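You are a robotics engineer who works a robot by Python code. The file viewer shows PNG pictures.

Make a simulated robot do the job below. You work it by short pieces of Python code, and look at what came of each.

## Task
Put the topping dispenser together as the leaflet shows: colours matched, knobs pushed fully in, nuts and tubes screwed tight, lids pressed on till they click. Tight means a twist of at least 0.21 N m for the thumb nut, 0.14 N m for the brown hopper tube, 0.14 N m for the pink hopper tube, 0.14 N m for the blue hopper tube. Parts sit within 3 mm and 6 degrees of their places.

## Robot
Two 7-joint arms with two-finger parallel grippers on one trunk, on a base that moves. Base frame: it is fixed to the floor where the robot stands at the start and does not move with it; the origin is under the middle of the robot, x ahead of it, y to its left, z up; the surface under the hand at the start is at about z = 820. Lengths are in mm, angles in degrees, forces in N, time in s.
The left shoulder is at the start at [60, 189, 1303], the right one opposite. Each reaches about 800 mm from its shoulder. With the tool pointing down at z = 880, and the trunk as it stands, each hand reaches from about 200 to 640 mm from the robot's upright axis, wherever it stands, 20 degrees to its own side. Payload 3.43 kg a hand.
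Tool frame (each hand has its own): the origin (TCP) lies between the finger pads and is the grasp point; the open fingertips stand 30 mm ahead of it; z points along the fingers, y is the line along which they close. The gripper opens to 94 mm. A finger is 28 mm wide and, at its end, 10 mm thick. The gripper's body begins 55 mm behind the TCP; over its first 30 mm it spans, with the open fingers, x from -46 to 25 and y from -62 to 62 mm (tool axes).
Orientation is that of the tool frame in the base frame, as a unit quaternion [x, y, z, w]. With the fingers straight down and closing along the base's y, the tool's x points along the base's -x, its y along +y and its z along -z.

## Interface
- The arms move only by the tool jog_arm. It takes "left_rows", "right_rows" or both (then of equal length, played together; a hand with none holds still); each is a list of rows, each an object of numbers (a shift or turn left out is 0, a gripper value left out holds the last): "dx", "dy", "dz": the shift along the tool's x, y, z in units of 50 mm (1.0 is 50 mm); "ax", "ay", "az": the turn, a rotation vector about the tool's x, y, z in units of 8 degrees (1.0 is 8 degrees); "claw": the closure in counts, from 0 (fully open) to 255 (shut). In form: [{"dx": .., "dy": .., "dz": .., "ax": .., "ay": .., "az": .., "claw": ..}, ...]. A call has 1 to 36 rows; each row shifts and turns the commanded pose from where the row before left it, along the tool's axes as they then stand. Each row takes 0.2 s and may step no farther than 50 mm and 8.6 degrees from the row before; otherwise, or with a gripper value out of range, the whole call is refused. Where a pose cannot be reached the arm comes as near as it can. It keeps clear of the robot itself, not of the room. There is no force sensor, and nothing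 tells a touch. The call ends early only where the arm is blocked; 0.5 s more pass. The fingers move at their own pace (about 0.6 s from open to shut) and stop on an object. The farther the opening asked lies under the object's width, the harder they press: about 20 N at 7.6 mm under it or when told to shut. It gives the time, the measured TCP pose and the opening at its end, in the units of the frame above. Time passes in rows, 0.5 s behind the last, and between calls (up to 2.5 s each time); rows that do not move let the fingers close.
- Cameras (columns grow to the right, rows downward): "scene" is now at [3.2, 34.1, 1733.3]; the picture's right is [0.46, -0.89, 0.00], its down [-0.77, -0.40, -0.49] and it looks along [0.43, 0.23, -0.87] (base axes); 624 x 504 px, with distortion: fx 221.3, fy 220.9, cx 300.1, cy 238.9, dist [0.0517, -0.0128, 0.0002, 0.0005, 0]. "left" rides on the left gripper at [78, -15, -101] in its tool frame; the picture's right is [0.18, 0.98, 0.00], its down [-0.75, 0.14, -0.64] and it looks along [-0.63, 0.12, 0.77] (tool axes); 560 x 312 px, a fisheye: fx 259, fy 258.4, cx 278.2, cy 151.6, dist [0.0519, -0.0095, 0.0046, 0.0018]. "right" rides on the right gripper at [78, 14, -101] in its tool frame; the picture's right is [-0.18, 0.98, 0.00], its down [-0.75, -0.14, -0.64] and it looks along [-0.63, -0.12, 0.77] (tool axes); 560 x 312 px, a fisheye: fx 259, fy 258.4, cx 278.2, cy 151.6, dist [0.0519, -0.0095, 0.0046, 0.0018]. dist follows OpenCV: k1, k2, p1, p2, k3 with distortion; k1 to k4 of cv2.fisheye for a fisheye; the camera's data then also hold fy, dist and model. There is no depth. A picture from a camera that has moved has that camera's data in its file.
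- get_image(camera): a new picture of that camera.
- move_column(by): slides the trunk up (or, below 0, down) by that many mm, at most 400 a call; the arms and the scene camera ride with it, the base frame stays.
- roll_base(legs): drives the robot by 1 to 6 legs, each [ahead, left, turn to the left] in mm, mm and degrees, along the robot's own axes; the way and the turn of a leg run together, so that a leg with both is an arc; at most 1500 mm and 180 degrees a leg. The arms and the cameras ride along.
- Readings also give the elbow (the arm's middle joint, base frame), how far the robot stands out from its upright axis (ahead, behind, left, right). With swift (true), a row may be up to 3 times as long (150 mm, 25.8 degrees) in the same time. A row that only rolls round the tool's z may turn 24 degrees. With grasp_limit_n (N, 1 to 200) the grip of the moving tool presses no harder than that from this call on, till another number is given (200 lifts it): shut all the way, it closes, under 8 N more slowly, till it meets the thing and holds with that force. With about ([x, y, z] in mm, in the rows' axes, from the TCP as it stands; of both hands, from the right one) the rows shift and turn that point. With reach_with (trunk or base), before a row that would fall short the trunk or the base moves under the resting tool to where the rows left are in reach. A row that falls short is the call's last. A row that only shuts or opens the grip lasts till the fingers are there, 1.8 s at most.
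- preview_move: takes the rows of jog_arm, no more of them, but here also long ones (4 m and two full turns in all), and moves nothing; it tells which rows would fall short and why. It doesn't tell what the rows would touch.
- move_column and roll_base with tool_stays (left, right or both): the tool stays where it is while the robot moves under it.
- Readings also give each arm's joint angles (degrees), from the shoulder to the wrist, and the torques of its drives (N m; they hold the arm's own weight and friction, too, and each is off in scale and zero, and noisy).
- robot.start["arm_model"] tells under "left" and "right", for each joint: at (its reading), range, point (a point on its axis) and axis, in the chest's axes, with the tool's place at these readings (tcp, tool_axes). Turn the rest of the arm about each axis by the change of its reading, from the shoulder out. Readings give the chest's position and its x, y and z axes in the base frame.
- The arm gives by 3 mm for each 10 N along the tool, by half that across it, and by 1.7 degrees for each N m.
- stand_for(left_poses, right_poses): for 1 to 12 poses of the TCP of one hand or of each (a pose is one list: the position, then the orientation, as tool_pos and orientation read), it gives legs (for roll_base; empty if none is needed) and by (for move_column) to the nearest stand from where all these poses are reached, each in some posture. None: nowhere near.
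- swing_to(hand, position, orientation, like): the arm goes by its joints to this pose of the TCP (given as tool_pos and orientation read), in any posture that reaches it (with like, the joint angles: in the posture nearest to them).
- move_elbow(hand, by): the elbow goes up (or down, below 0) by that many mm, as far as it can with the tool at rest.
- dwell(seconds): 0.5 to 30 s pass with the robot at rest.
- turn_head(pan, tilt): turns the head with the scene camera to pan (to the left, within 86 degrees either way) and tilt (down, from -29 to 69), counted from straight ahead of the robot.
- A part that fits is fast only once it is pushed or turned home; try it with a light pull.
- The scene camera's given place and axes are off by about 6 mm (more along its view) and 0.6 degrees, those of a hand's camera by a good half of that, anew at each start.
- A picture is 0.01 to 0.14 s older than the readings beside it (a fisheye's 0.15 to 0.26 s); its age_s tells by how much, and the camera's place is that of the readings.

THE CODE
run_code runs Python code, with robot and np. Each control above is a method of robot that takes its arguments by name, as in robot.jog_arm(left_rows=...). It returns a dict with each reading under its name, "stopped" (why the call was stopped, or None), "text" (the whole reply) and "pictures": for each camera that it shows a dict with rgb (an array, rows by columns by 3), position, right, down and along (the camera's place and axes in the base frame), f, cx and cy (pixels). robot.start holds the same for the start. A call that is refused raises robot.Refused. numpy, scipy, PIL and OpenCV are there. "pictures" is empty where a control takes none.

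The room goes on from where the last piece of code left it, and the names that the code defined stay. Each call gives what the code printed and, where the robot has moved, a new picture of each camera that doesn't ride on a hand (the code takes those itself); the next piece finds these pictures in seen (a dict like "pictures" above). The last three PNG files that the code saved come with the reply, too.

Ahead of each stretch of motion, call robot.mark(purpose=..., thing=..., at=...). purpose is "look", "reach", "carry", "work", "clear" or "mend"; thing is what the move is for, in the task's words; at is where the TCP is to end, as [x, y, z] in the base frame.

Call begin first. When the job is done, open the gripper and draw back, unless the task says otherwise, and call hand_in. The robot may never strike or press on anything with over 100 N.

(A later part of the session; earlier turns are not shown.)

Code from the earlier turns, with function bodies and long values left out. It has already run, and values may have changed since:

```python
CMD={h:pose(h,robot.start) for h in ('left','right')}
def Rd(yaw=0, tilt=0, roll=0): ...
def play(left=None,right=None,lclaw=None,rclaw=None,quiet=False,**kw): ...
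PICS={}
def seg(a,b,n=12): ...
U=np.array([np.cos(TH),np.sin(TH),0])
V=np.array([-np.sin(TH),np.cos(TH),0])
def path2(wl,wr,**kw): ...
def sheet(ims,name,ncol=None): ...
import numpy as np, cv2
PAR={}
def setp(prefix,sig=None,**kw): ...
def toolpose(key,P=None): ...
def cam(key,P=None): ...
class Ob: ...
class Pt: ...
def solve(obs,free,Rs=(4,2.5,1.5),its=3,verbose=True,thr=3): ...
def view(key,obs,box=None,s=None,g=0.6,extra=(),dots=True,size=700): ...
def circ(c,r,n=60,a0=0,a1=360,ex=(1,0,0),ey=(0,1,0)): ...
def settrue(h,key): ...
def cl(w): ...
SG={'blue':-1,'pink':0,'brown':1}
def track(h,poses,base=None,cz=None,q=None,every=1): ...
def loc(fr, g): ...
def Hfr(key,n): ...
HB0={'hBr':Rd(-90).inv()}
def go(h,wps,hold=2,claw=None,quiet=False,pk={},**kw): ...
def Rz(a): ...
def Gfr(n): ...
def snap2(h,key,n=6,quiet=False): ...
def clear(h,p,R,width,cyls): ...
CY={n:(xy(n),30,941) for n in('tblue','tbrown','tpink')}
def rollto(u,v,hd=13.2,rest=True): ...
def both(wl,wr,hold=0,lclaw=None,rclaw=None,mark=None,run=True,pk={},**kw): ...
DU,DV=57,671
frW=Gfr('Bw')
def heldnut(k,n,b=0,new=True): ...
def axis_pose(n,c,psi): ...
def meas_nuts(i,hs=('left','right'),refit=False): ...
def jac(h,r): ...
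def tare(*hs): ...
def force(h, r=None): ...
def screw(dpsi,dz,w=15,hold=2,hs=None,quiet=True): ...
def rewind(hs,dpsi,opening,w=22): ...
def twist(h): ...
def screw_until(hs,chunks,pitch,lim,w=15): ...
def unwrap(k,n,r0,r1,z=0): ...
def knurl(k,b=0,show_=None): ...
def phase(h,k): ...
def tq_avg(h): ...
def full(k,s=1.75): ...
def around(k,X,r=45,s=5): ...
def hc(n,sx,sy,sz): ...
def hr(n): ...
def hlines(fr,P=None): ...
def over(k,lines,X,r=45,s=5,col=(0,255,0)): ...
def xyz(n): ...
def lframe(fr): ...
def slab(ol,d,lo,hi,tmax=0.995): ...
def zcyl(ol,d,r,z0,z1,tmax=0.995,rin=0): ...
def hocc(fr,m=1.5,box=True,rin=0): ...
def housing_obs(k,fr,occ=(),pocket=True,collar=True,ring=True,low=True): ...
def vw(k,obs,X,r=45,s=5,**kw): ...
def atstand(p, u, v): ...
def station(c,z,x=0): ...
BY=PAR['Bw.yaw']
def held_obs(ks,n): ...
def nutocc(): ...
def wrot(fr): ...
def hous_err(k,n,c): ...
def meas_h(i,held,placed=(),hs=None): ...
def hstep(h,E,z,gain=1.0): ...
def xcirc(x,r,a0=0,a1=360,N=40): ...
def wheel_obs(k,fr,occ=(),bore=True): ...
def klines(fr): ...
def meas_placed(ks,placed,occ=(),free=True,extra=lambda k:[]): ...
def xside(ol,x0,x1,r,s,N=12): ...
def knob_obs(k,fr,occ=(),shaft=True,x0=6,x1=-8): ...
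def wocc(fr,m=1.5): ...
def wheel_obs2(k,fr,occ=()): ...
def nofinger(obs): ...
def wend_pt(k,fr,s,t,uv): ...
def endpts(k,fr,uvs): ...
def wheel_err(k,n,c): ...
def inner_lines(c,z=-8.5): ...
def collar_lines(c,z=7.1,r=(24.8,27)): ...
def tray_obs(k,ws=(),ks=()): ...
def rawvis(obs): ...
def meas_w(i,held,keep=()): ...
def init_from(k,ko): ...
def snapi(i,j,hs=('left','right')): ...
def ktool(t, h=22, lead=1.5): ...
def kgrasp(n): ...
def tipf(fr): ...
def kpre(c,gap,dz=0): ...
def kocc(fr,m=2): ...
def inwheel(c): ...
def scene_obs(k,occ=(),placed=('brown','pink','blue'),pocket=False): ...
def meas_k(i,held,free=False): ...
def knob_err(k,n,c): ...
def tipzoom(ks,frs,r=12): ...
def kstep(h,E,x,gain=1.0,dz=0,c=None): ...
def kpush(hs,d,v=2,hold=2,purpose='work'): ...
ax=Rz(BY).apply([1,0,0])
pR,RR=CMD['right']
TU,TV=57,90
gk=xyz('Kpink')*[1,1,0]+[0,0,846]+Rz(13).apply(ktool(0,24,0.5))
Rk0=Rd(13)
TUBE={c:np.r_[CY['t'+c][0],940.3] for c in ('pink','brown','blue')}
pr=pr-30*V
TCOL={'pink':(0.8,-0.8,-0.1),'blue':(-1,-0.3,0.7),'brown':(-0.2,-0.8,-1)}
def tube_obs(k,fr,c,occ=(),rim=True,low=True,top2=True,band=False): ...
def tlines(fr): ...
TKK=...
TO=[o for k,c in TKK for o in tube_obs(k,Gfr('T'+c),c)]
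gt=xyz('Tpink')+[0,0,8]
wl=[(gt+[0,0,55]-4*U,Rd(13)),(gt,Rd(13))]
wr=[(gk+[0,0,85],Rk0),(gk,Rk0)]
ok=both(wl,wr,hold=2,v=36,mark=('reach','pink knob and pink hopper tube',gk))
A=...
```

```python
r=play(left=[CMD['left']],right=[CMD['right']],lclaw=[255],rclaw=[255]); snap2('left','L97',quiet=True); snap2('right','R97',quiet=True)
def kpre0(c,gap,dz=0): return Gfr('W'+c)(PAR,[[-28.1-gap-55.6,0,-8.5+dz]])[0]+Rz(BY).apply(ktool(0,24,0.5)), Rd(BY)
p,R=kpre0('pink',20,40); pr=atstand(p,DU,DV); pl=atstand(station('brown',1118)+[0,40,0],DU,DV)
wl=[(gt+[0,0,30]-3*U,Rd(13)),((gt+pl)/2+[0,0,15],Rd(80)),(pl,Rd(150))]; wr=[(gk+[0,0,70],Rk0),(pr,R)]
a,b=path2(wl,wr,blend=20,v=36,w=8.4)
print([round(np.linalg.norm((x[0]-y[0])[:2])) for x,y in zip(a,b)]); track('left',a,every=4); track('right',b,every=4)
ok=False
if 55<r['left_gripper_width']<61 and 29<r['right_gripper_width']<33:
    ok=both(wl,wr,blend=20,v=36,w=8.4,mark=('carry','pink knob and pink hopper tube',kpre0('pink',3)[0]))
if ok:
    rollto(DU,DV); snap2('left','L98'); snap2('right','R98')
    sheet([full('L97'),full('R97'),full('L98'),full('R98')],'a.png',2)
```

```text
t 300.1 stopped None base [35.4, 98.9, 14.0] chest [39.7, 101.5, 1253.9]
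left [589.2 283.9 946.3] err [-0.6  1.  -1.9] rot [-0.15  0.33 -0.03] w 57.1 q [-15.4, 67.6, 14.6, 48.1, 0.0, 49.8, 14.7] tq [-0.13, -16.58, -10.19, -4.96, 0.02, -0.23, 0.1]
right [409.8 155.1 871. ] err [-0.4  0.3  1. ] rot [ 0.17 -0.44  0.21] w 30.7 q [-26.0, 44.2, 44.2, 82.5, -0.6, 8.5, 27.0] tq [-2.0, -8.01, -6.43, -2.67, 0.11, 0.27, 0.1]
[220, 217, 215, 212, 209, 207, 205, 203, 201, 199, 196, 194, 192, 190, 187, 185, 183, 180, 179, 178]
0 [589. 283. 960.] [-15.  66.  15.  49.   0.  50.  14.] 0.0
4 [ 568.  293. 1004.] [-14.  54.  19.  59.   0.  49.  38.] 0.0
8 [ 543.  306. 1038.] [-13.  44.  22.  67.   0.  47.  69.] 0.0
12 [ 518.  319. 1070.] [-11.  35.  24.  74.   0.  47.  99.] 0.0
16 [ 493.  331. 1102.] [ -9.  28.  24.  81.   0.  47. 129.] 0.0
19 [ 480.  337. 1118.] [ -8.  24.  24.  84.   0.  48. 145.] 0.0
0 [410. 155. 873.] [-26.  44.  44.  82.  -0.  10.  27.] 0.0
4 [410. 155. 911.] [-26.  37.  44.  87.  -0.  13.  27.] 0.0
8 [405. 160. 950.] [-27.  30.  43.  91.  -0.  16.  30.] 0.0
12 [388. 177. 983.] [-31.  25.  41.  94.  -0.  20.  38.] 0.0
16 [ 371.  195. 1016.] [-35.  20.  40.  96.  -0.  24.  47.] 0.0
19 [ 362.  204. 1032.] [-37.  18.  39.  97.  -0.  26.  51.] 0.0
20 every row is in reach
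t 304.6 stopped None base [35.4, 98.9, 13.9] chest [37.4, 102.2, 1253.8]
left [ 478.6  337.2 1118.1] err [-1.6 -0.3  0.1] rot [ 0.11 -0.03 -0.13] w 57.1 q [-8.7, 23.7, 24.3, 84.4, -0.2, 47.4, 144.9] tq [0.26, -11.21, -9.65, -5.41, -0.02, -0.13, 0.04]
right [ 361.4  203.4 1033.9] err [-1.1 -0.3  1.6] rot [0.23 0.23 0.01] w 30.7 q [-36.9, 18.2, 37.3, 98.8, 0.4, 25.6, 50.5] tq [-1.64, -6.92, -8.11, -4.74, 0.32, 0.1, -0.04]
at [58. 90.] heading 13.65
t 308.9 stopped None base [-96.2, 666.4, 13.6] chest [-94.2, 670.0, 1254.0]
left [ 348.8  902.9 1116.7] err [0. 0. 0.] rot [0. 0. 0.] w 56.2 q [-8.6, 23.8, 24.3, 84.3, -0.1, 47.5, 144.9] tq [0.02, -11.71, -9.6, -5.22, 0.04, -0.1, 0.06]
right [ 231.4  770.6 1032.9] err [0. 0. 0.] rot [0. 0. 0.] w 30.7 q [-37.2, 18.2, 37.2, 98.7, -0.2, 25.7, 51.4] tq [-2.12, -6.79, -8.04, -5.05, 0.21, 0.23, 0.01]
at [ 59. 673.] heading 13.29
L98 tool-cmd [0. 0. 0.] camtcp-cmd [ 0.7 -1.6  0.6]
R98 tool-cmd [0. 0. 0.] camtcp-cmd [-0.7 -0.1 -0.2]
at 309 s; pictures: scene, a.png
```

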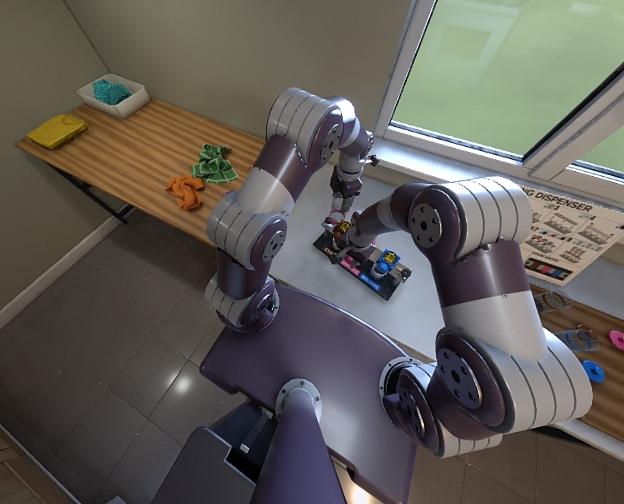

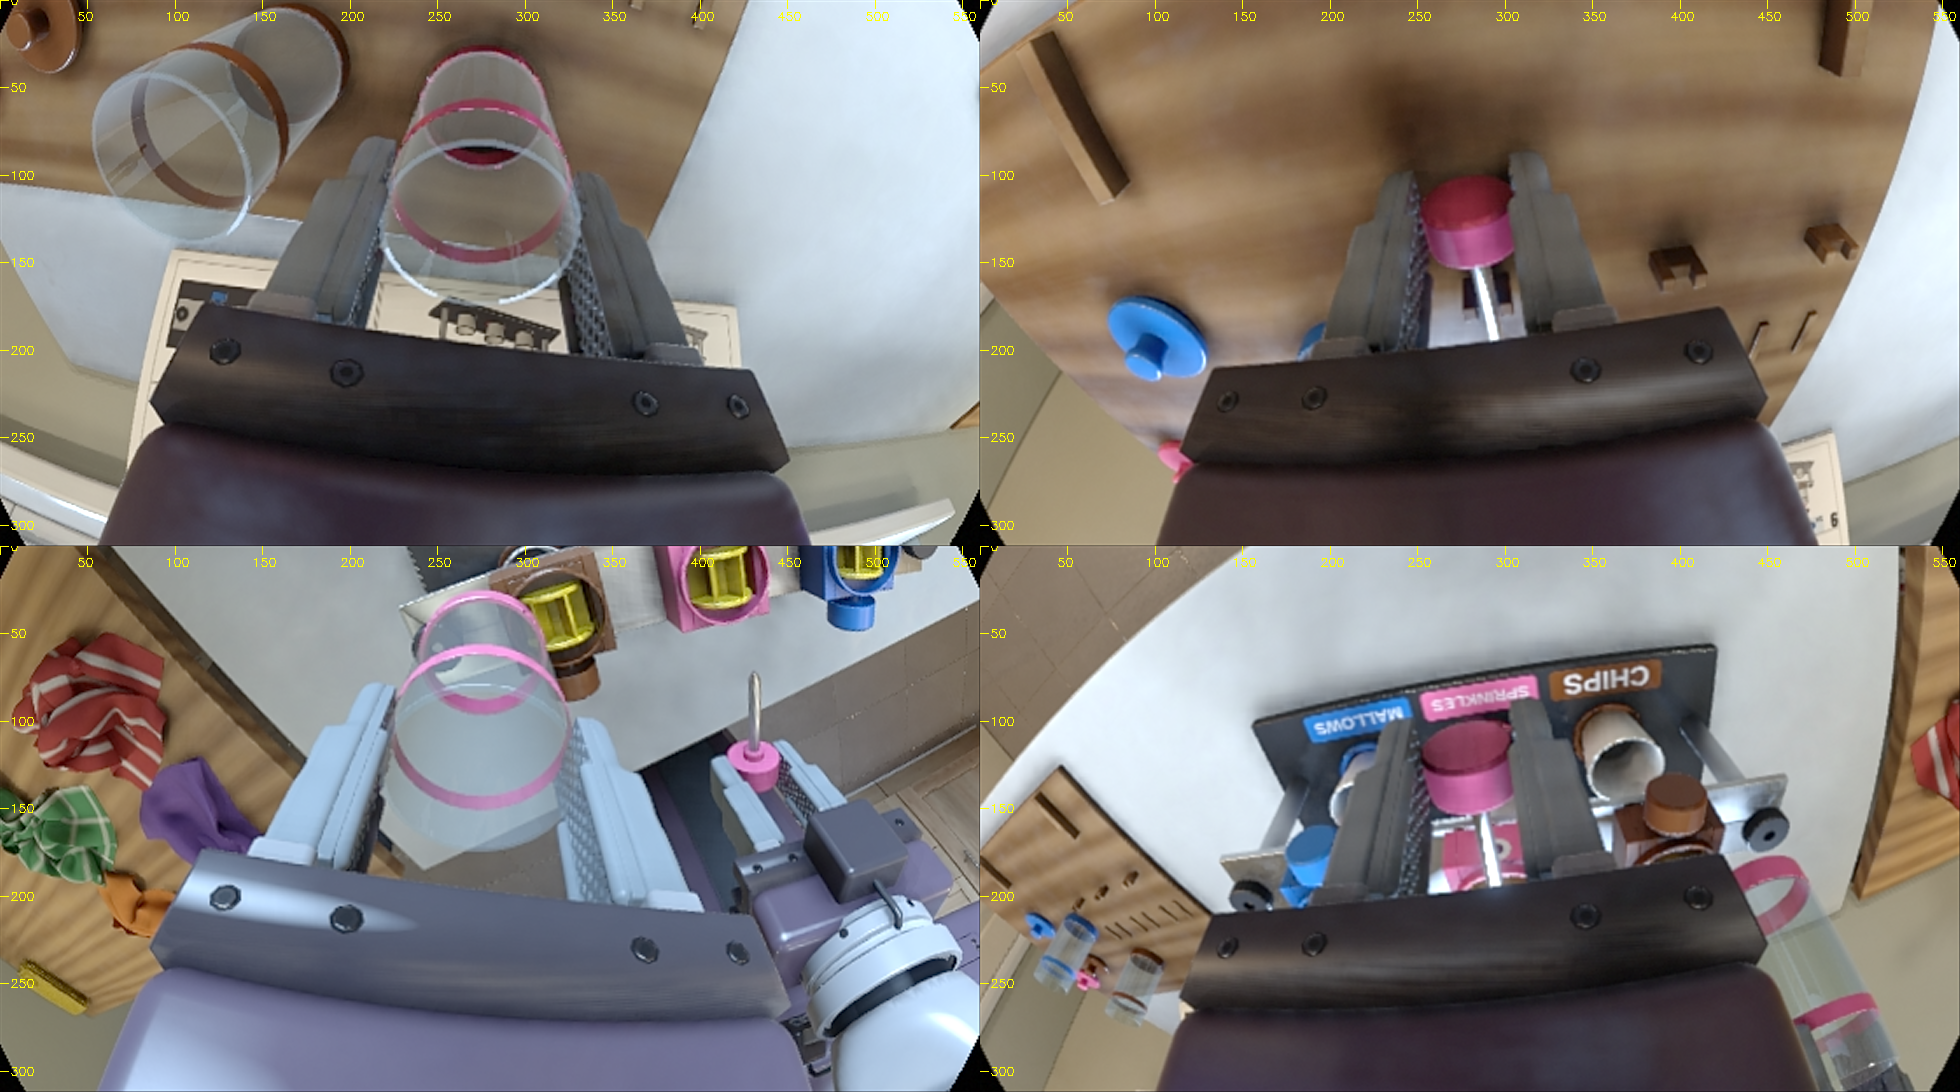

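```python
HB0['kp']=Rd(0).inv(); c=Rd(0).inv().apply(-ktool(0,24,0.5)); setp('kp',x=(c[0],2),y=(0,0.7),z=(c[2],1.2),a=(0,0.01),b=(0,0.7),c=(0,0.7))
O1=[o for k in ('R97','R98') for o in knob_obs(k,Hfr(k,'kp'),shaft=False)]; solve(O1,['kp'],Rs=(4,3,2,1.5))
for k in ('L97','L98'):
    HB0['tl']=Rd(0).inv(); setp('tl',x=(0,3),y=(0,1),z=(8,2),a=(0,0.7),b=(0,1.5),c=(0,0.01))
    O2=tube_obs(k,Hfr(k,'tl'),'pink',top2=False); solve(O2,['tl'],Rs=(4,3,2,1.5)); PICS[k]['tobs']=O2; PICS[k]['tim']=view(k,O2,(200,10,350,190),5,extra=tlines(Hfr(k,'tl'))[2:])
sheet([PICS['L97']['tim'],PICS['L98']['tim']],'b.png')
def tocc(fr,m=2):
    def f(o,X):
        O,M=lframe(fr); ol=M@(o-O); d=(X-o)@M.T; return zcyl(ol,d,30.3+m,-110-m,m)
    return f
def inknob(c,n=None): return lambda P,X:Gfr('W'+c)(P,np.array(X,float)+[-28.1-4,0,-8.5])
KOCC=[kocc(inknob(c)) for c in ('brown','blue')]
KH={'right':'kp'}; HELD={'right':'pink'}
def meas_k2(i,free=False):
    kl,kr='L%d'%i,'R%d'%i; occ=KOCC+[kocc(Hfr(kr,'kp')),tocc(Hfr(kl,'tl'))]; A=[]
    for k in (kl,kr):
        O=scene_obs(k,occ); solve(O,[k],Rs=(4,3,2),verbose=False); PICS[k]['obs']=O; A+=O
    solve(A,[kl,kr]+(['Wbrown','Wpink','Wblue'] if free else []),Rs=(2,1.5),verbose=False)
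    for c in ('brown','pink','blue'):
        O,M=lframe(frW); print(c,'off hole',np.round(M@(xyz('W'+c)-O)-[0,SG[c]*PAR['Bm.pitch'],0],2),'yaw',round(PAR['W'+c+'.yaw']-BY,2))
    ex=[Hfr(kr,'kp')(PAR,seg([0,0,0],[PAR['Km.L'],0,0]))]
    sheet([view(kl,PICS[kl]['obs'],(200,0,560,150),5,extra=ex),view(kr,PICS[kr]['obs'],(110,50,470,210),5,extra=ex)],'a.png',1)
    print(kl,'true-cmd',toolpose(kl)[0]-PICS[kl]['cmd'][0])
    return {'right':knob_err(kr,'kp','pink')}
E=meas_k2(98,free=True)
```

```text
kp x=-12.62(0.33) y=0.05(0.15) z=23.27(0.52) a=0.00(0.01) b=0.49(0.53) c=-0.12(0.55)
tl x=-0.18(0.08) y=0.09(0.07) z=7.68(0.12) a=-0.34(0.10) b=-0.32(0.06) c=-0.00(0.01)
tl x=0.23(0.10) y=0.18(0.10) z=7.72(0.20) a=-0.52(0.11) b=-0.14(0.08) c=-0.00(0.01)
brown off hole [ 1.05  0.53 27.8 ] yaw -0.22
pink off hole [ 0.6   1.12 28.17] yaw 0.26
blue off hole [ 1.1   0.08 28.02] yaw 0.25
L98 true-cmd [0.63 1.23 0.44]
R98 pink tip-hole [-18.56   1.27  41.27] head [-74.2    1.73  41.57] rot [ 0.    0.31 -0.48] true-cmd [-0.87  0.78 -0.06]
at 309 s; pictures: b.png, a.png
```

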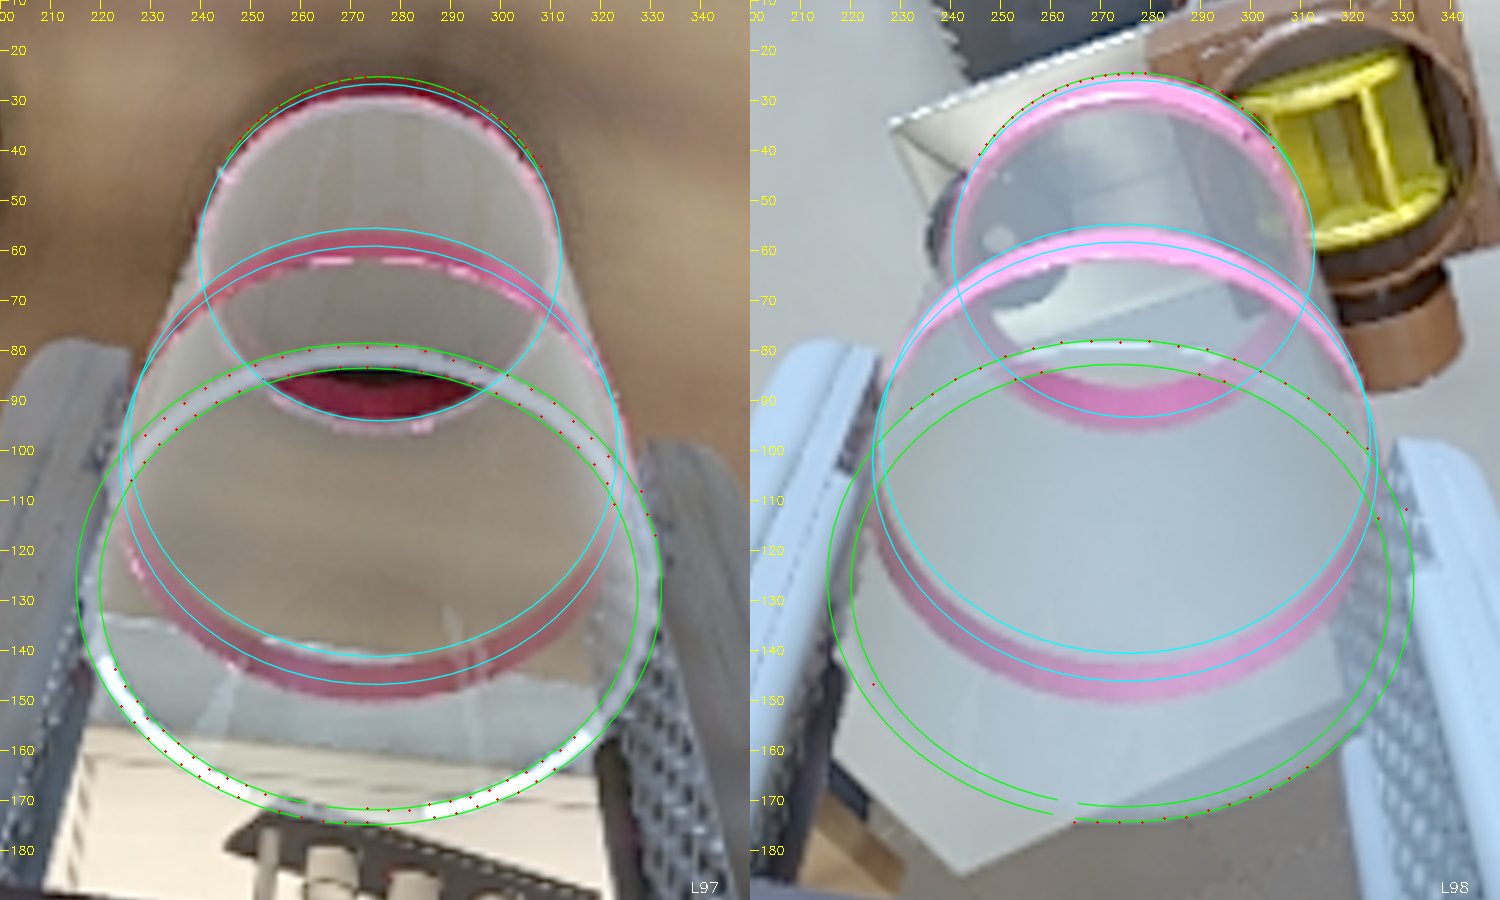

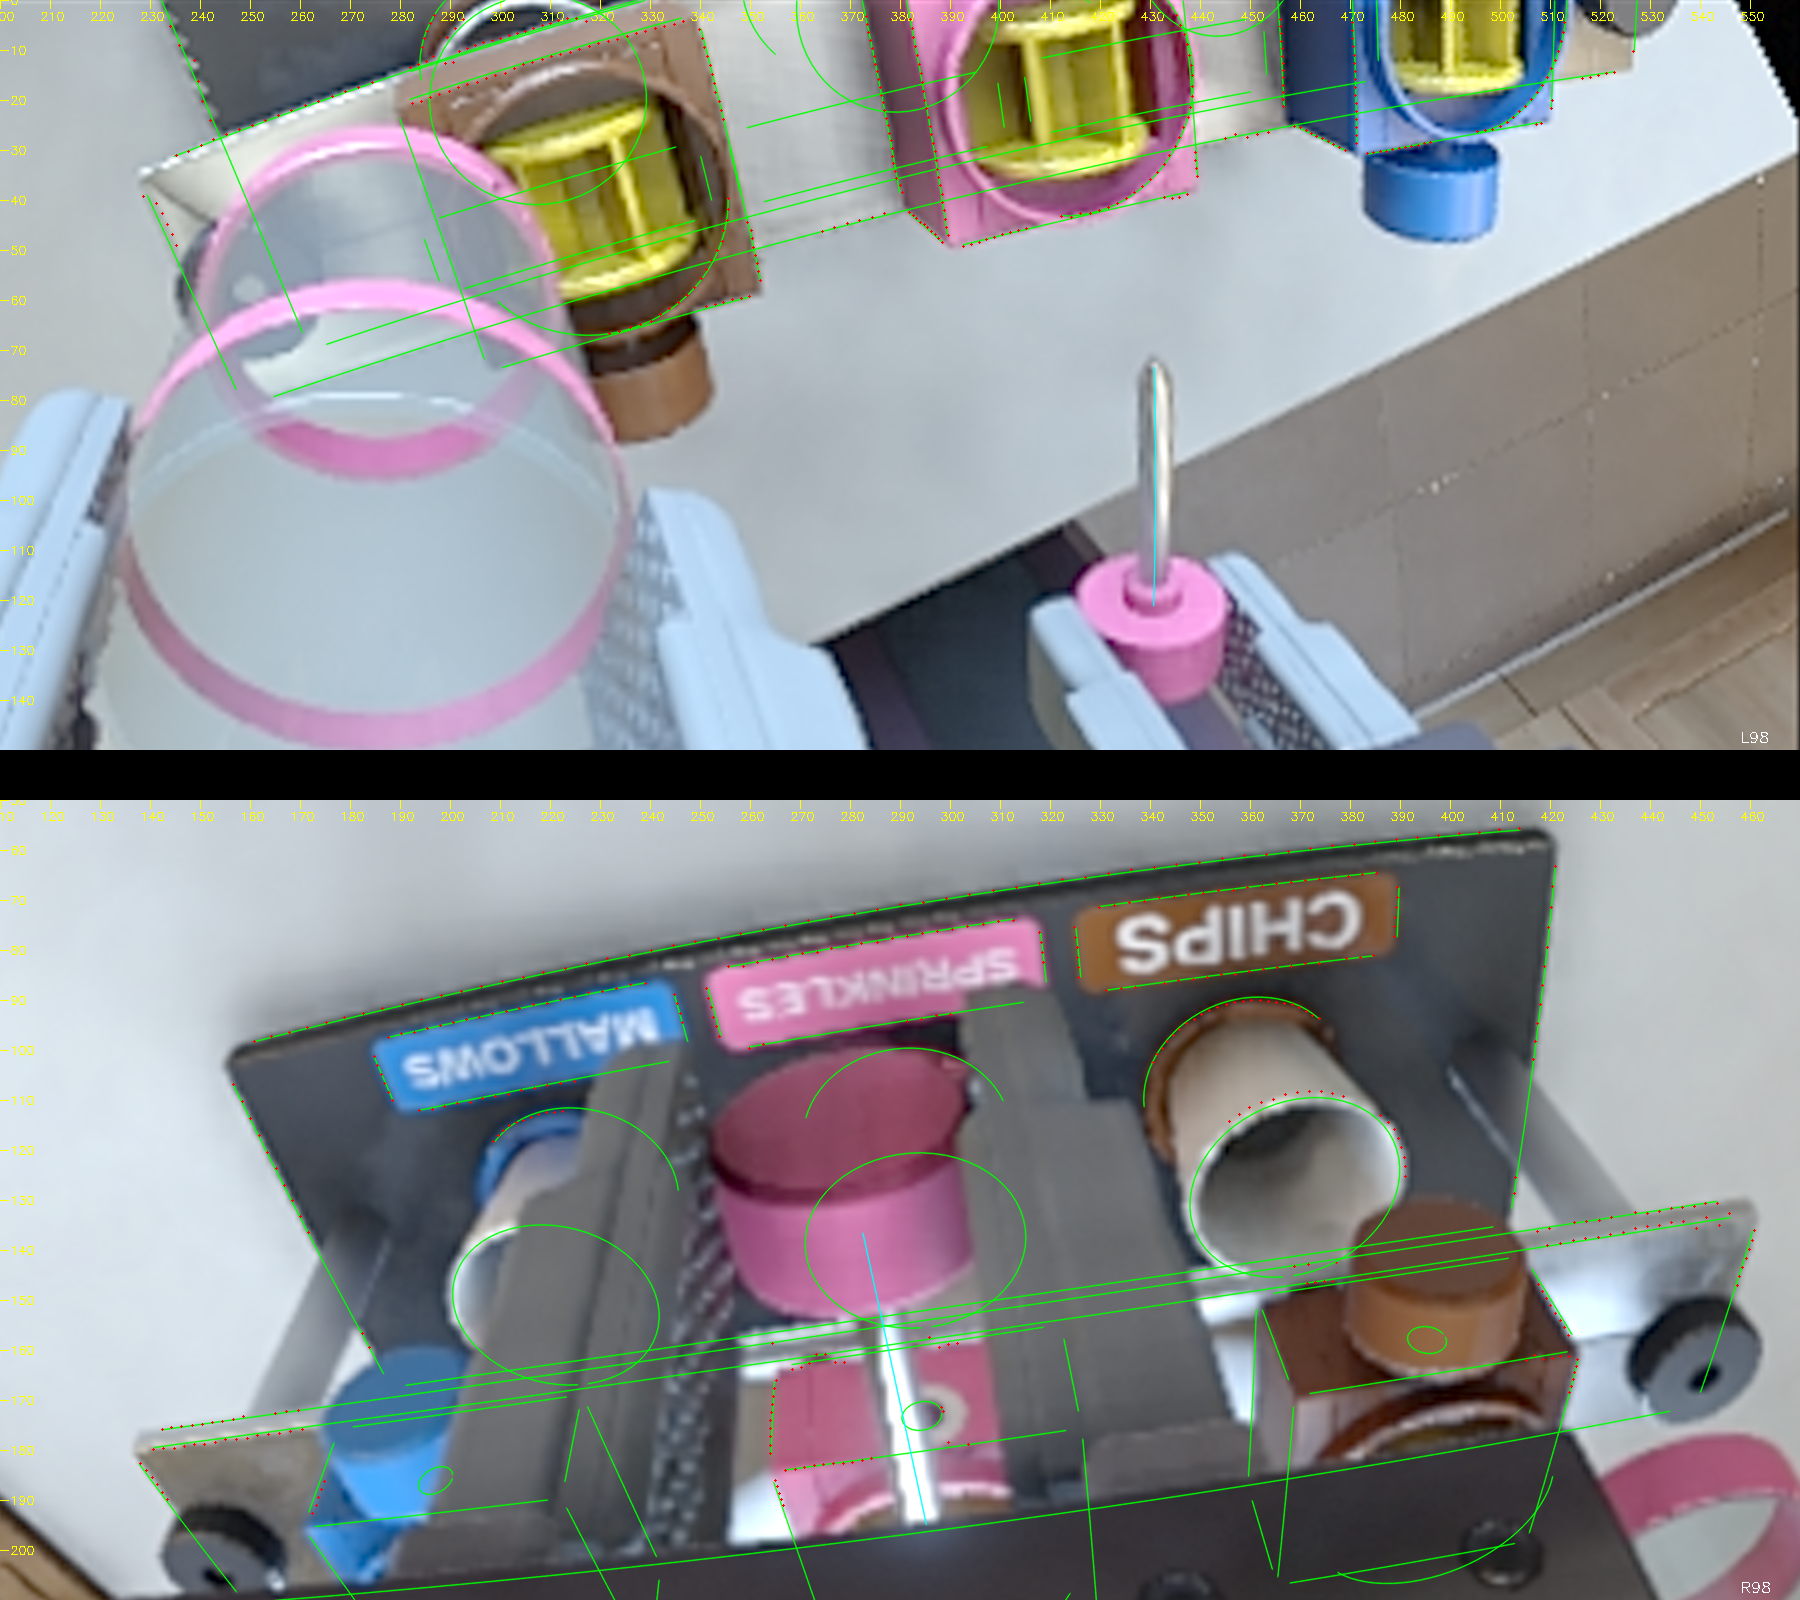

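```python
solve(O1+[Pt('L98',tipf(Hfr('R98','kp')),(430.6,72.6),0.4)],['kp'],Rs=(1.5,))
E={'right':knob_err('R98','kp','pink')}
w=[kstep('right',E,-14,1,8),kstep('right',E,-4)]
robot.mark(purpose='carry',thing='pink knob',at=list(map(float,w[1][0])))
go('right',w,v=16,blend=8)
snapi(99,98); E=meas_k2(99); tare()
sheet(tipzoom(['L99','R99'],[Hfr('R99','kp')]*2,24),'b.png',4)
```

```text
kp x=-12.87(0.17) y=-0.05(0.12) z=23.66(0.25) a=0.00(0.01) b=0.78(0.32) c=0.02(0.34)
R98 pink tip-hole [-18.32   1.04  40.59] head [-73.96   1.64  41.17] rot [ 0.    0.6  -0.62] true-cmd [-0.87  0.78 -0.06]
t 310.2 stopped None base [-96.2, 666.4, 13.6] chest [-94.2, 670.0, 1254.0]
right [243.1 769.1 991.9] err [-2.4  0.3  0.3] rot [-0.12  0.03 -0.16] w 30.7 q [-35.6, 24.9, 39.2, 94.5, -1.8, 20.9, 50.7] tq [-1.44, -7.77, -8.02, -4.08, 0.33, 0.06, 0.04]
brown off hole [ 1.05  0.53 27.8 ] yaw -0.22
pink off hole [ 0.6   1.12 28.17] yaw 0.26
blue off hole [ 1.1   0.08 28.02] yaw 0.25
L99 true-cmd [ 0.57  1.28 -0.22]
R99 pink tip-hole [-3.79  0.56 -0.07] head [-59.44   0.68  -0.11] rot [ 0.   -0.04 -0.12] true-cmd [-0.69  1.53 -0.19]
at 310 s; pictures: scene, a.png, b.png
```

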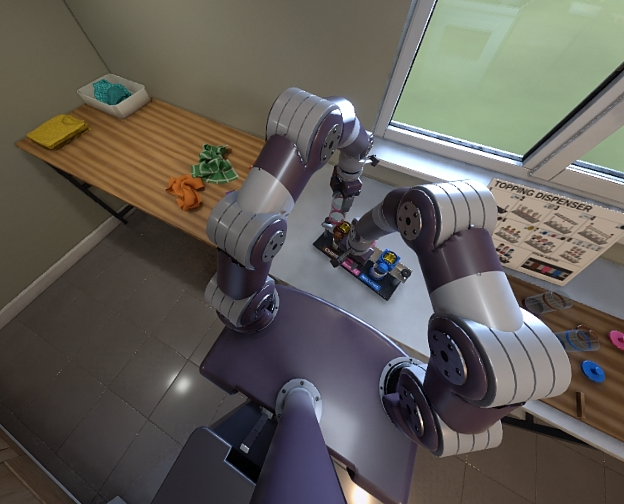

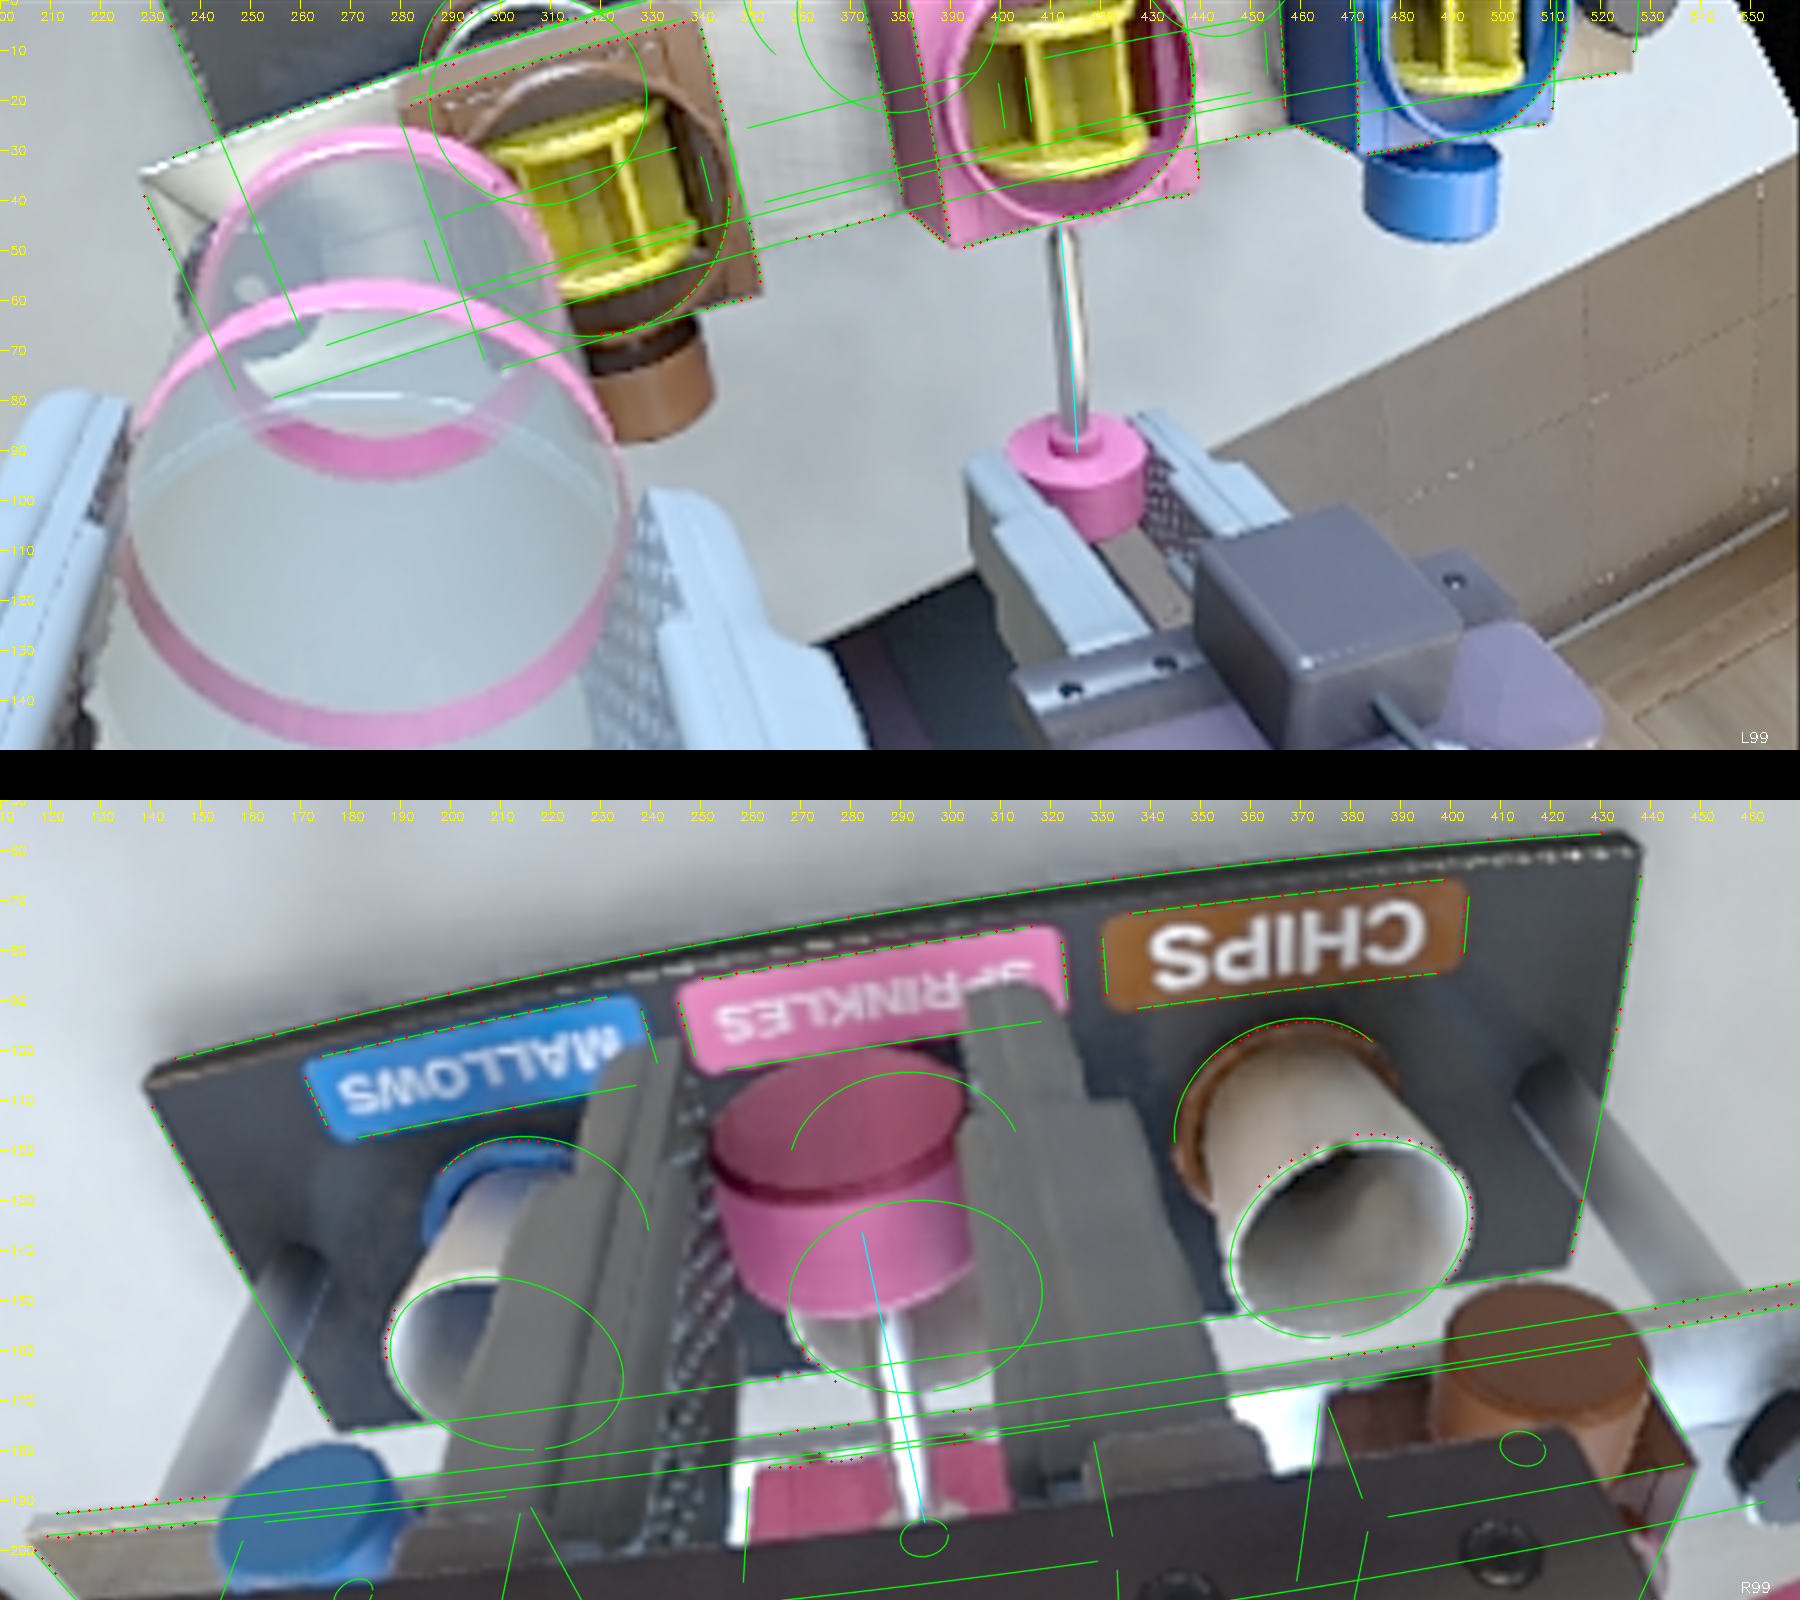

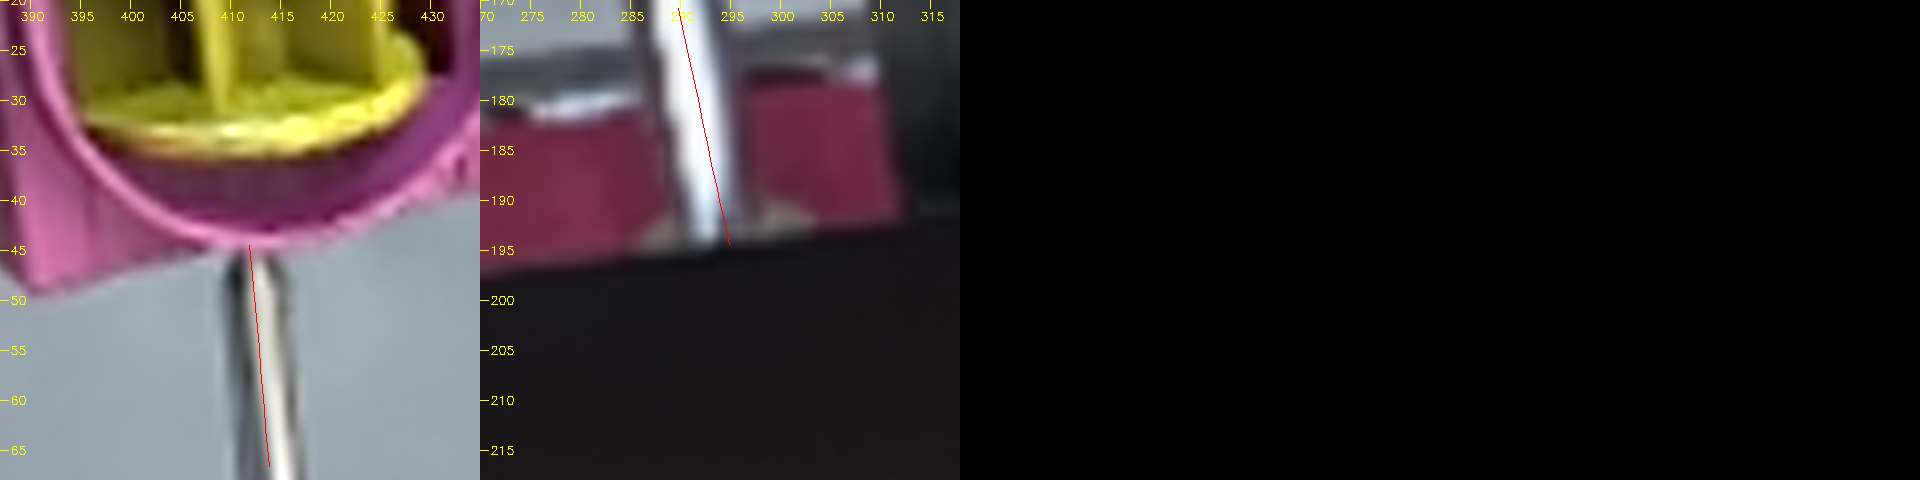

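```python
robot.mark(purpose='work',thing='pink knob',at=list(map(float,kstep('right',E,52,0)[0])))
t1,t2,t3=[kstep('right',E,x,0) for x in (20,47,53.8)]
go('right',[t1],v=4.5,ease=0,hold=0,quiet=True); F=force('right')
if F[0]<2.5:
    go('right',[t2],v=6,ease=0,hold=0,quiet=True); F=force('right')
    if F[0]<2.5:
        go('right',[t3],v=2.5,ease=0,hold=2); F=force('right')
snapi(100,99); E=meas_k2(100,free=True)
```

```text
right F [-0.4  0.9  0.3] M [-0.22 -0.17  0.09] tq7 0.0 q7 47.6
right F [-0.5  0.5  1.5] M [-0.18 -0.18  0.04] tq7 0.04 q7 44.5
t 314.1 stopped None base [-96.3, 666.4, 13.6] chest [-94.8, 671.1, 1255.7]
right [299.  768.8 992.2] err [-4.1  0.1  0.6] rot [-0.12  0.37 -0.16] w 30.7 q [-29.3, 31.2, 35.1, 86.5, -0.7, 27.1, 43.4] tq [1.32, -9.09, -10.16, -7.97, -0.44, -1.22, -0.04]
right F [11.1  0.3 -1.1] M [-0.21  0.21  0.08] tq7 -0.04 q7 43.4
brown off hole [ 1.27  0.61 28.16] yaw 0.1
pink off hole [ 1.02  0.69 27.81] yaw -0.02
blue off hole [ 0.94  0.03 27.84] yaw 0.35
L100 true-cmd [-0.3   1.23  0.31]
R100 pink tip-hole [50.54  0.73  0.87] head [-5.11  0.55  1.24] rot [0.   0.38 0.18] true-cmd [-3.36  1.13  0.89]
at 314 s; pictures: scene, a.png
```

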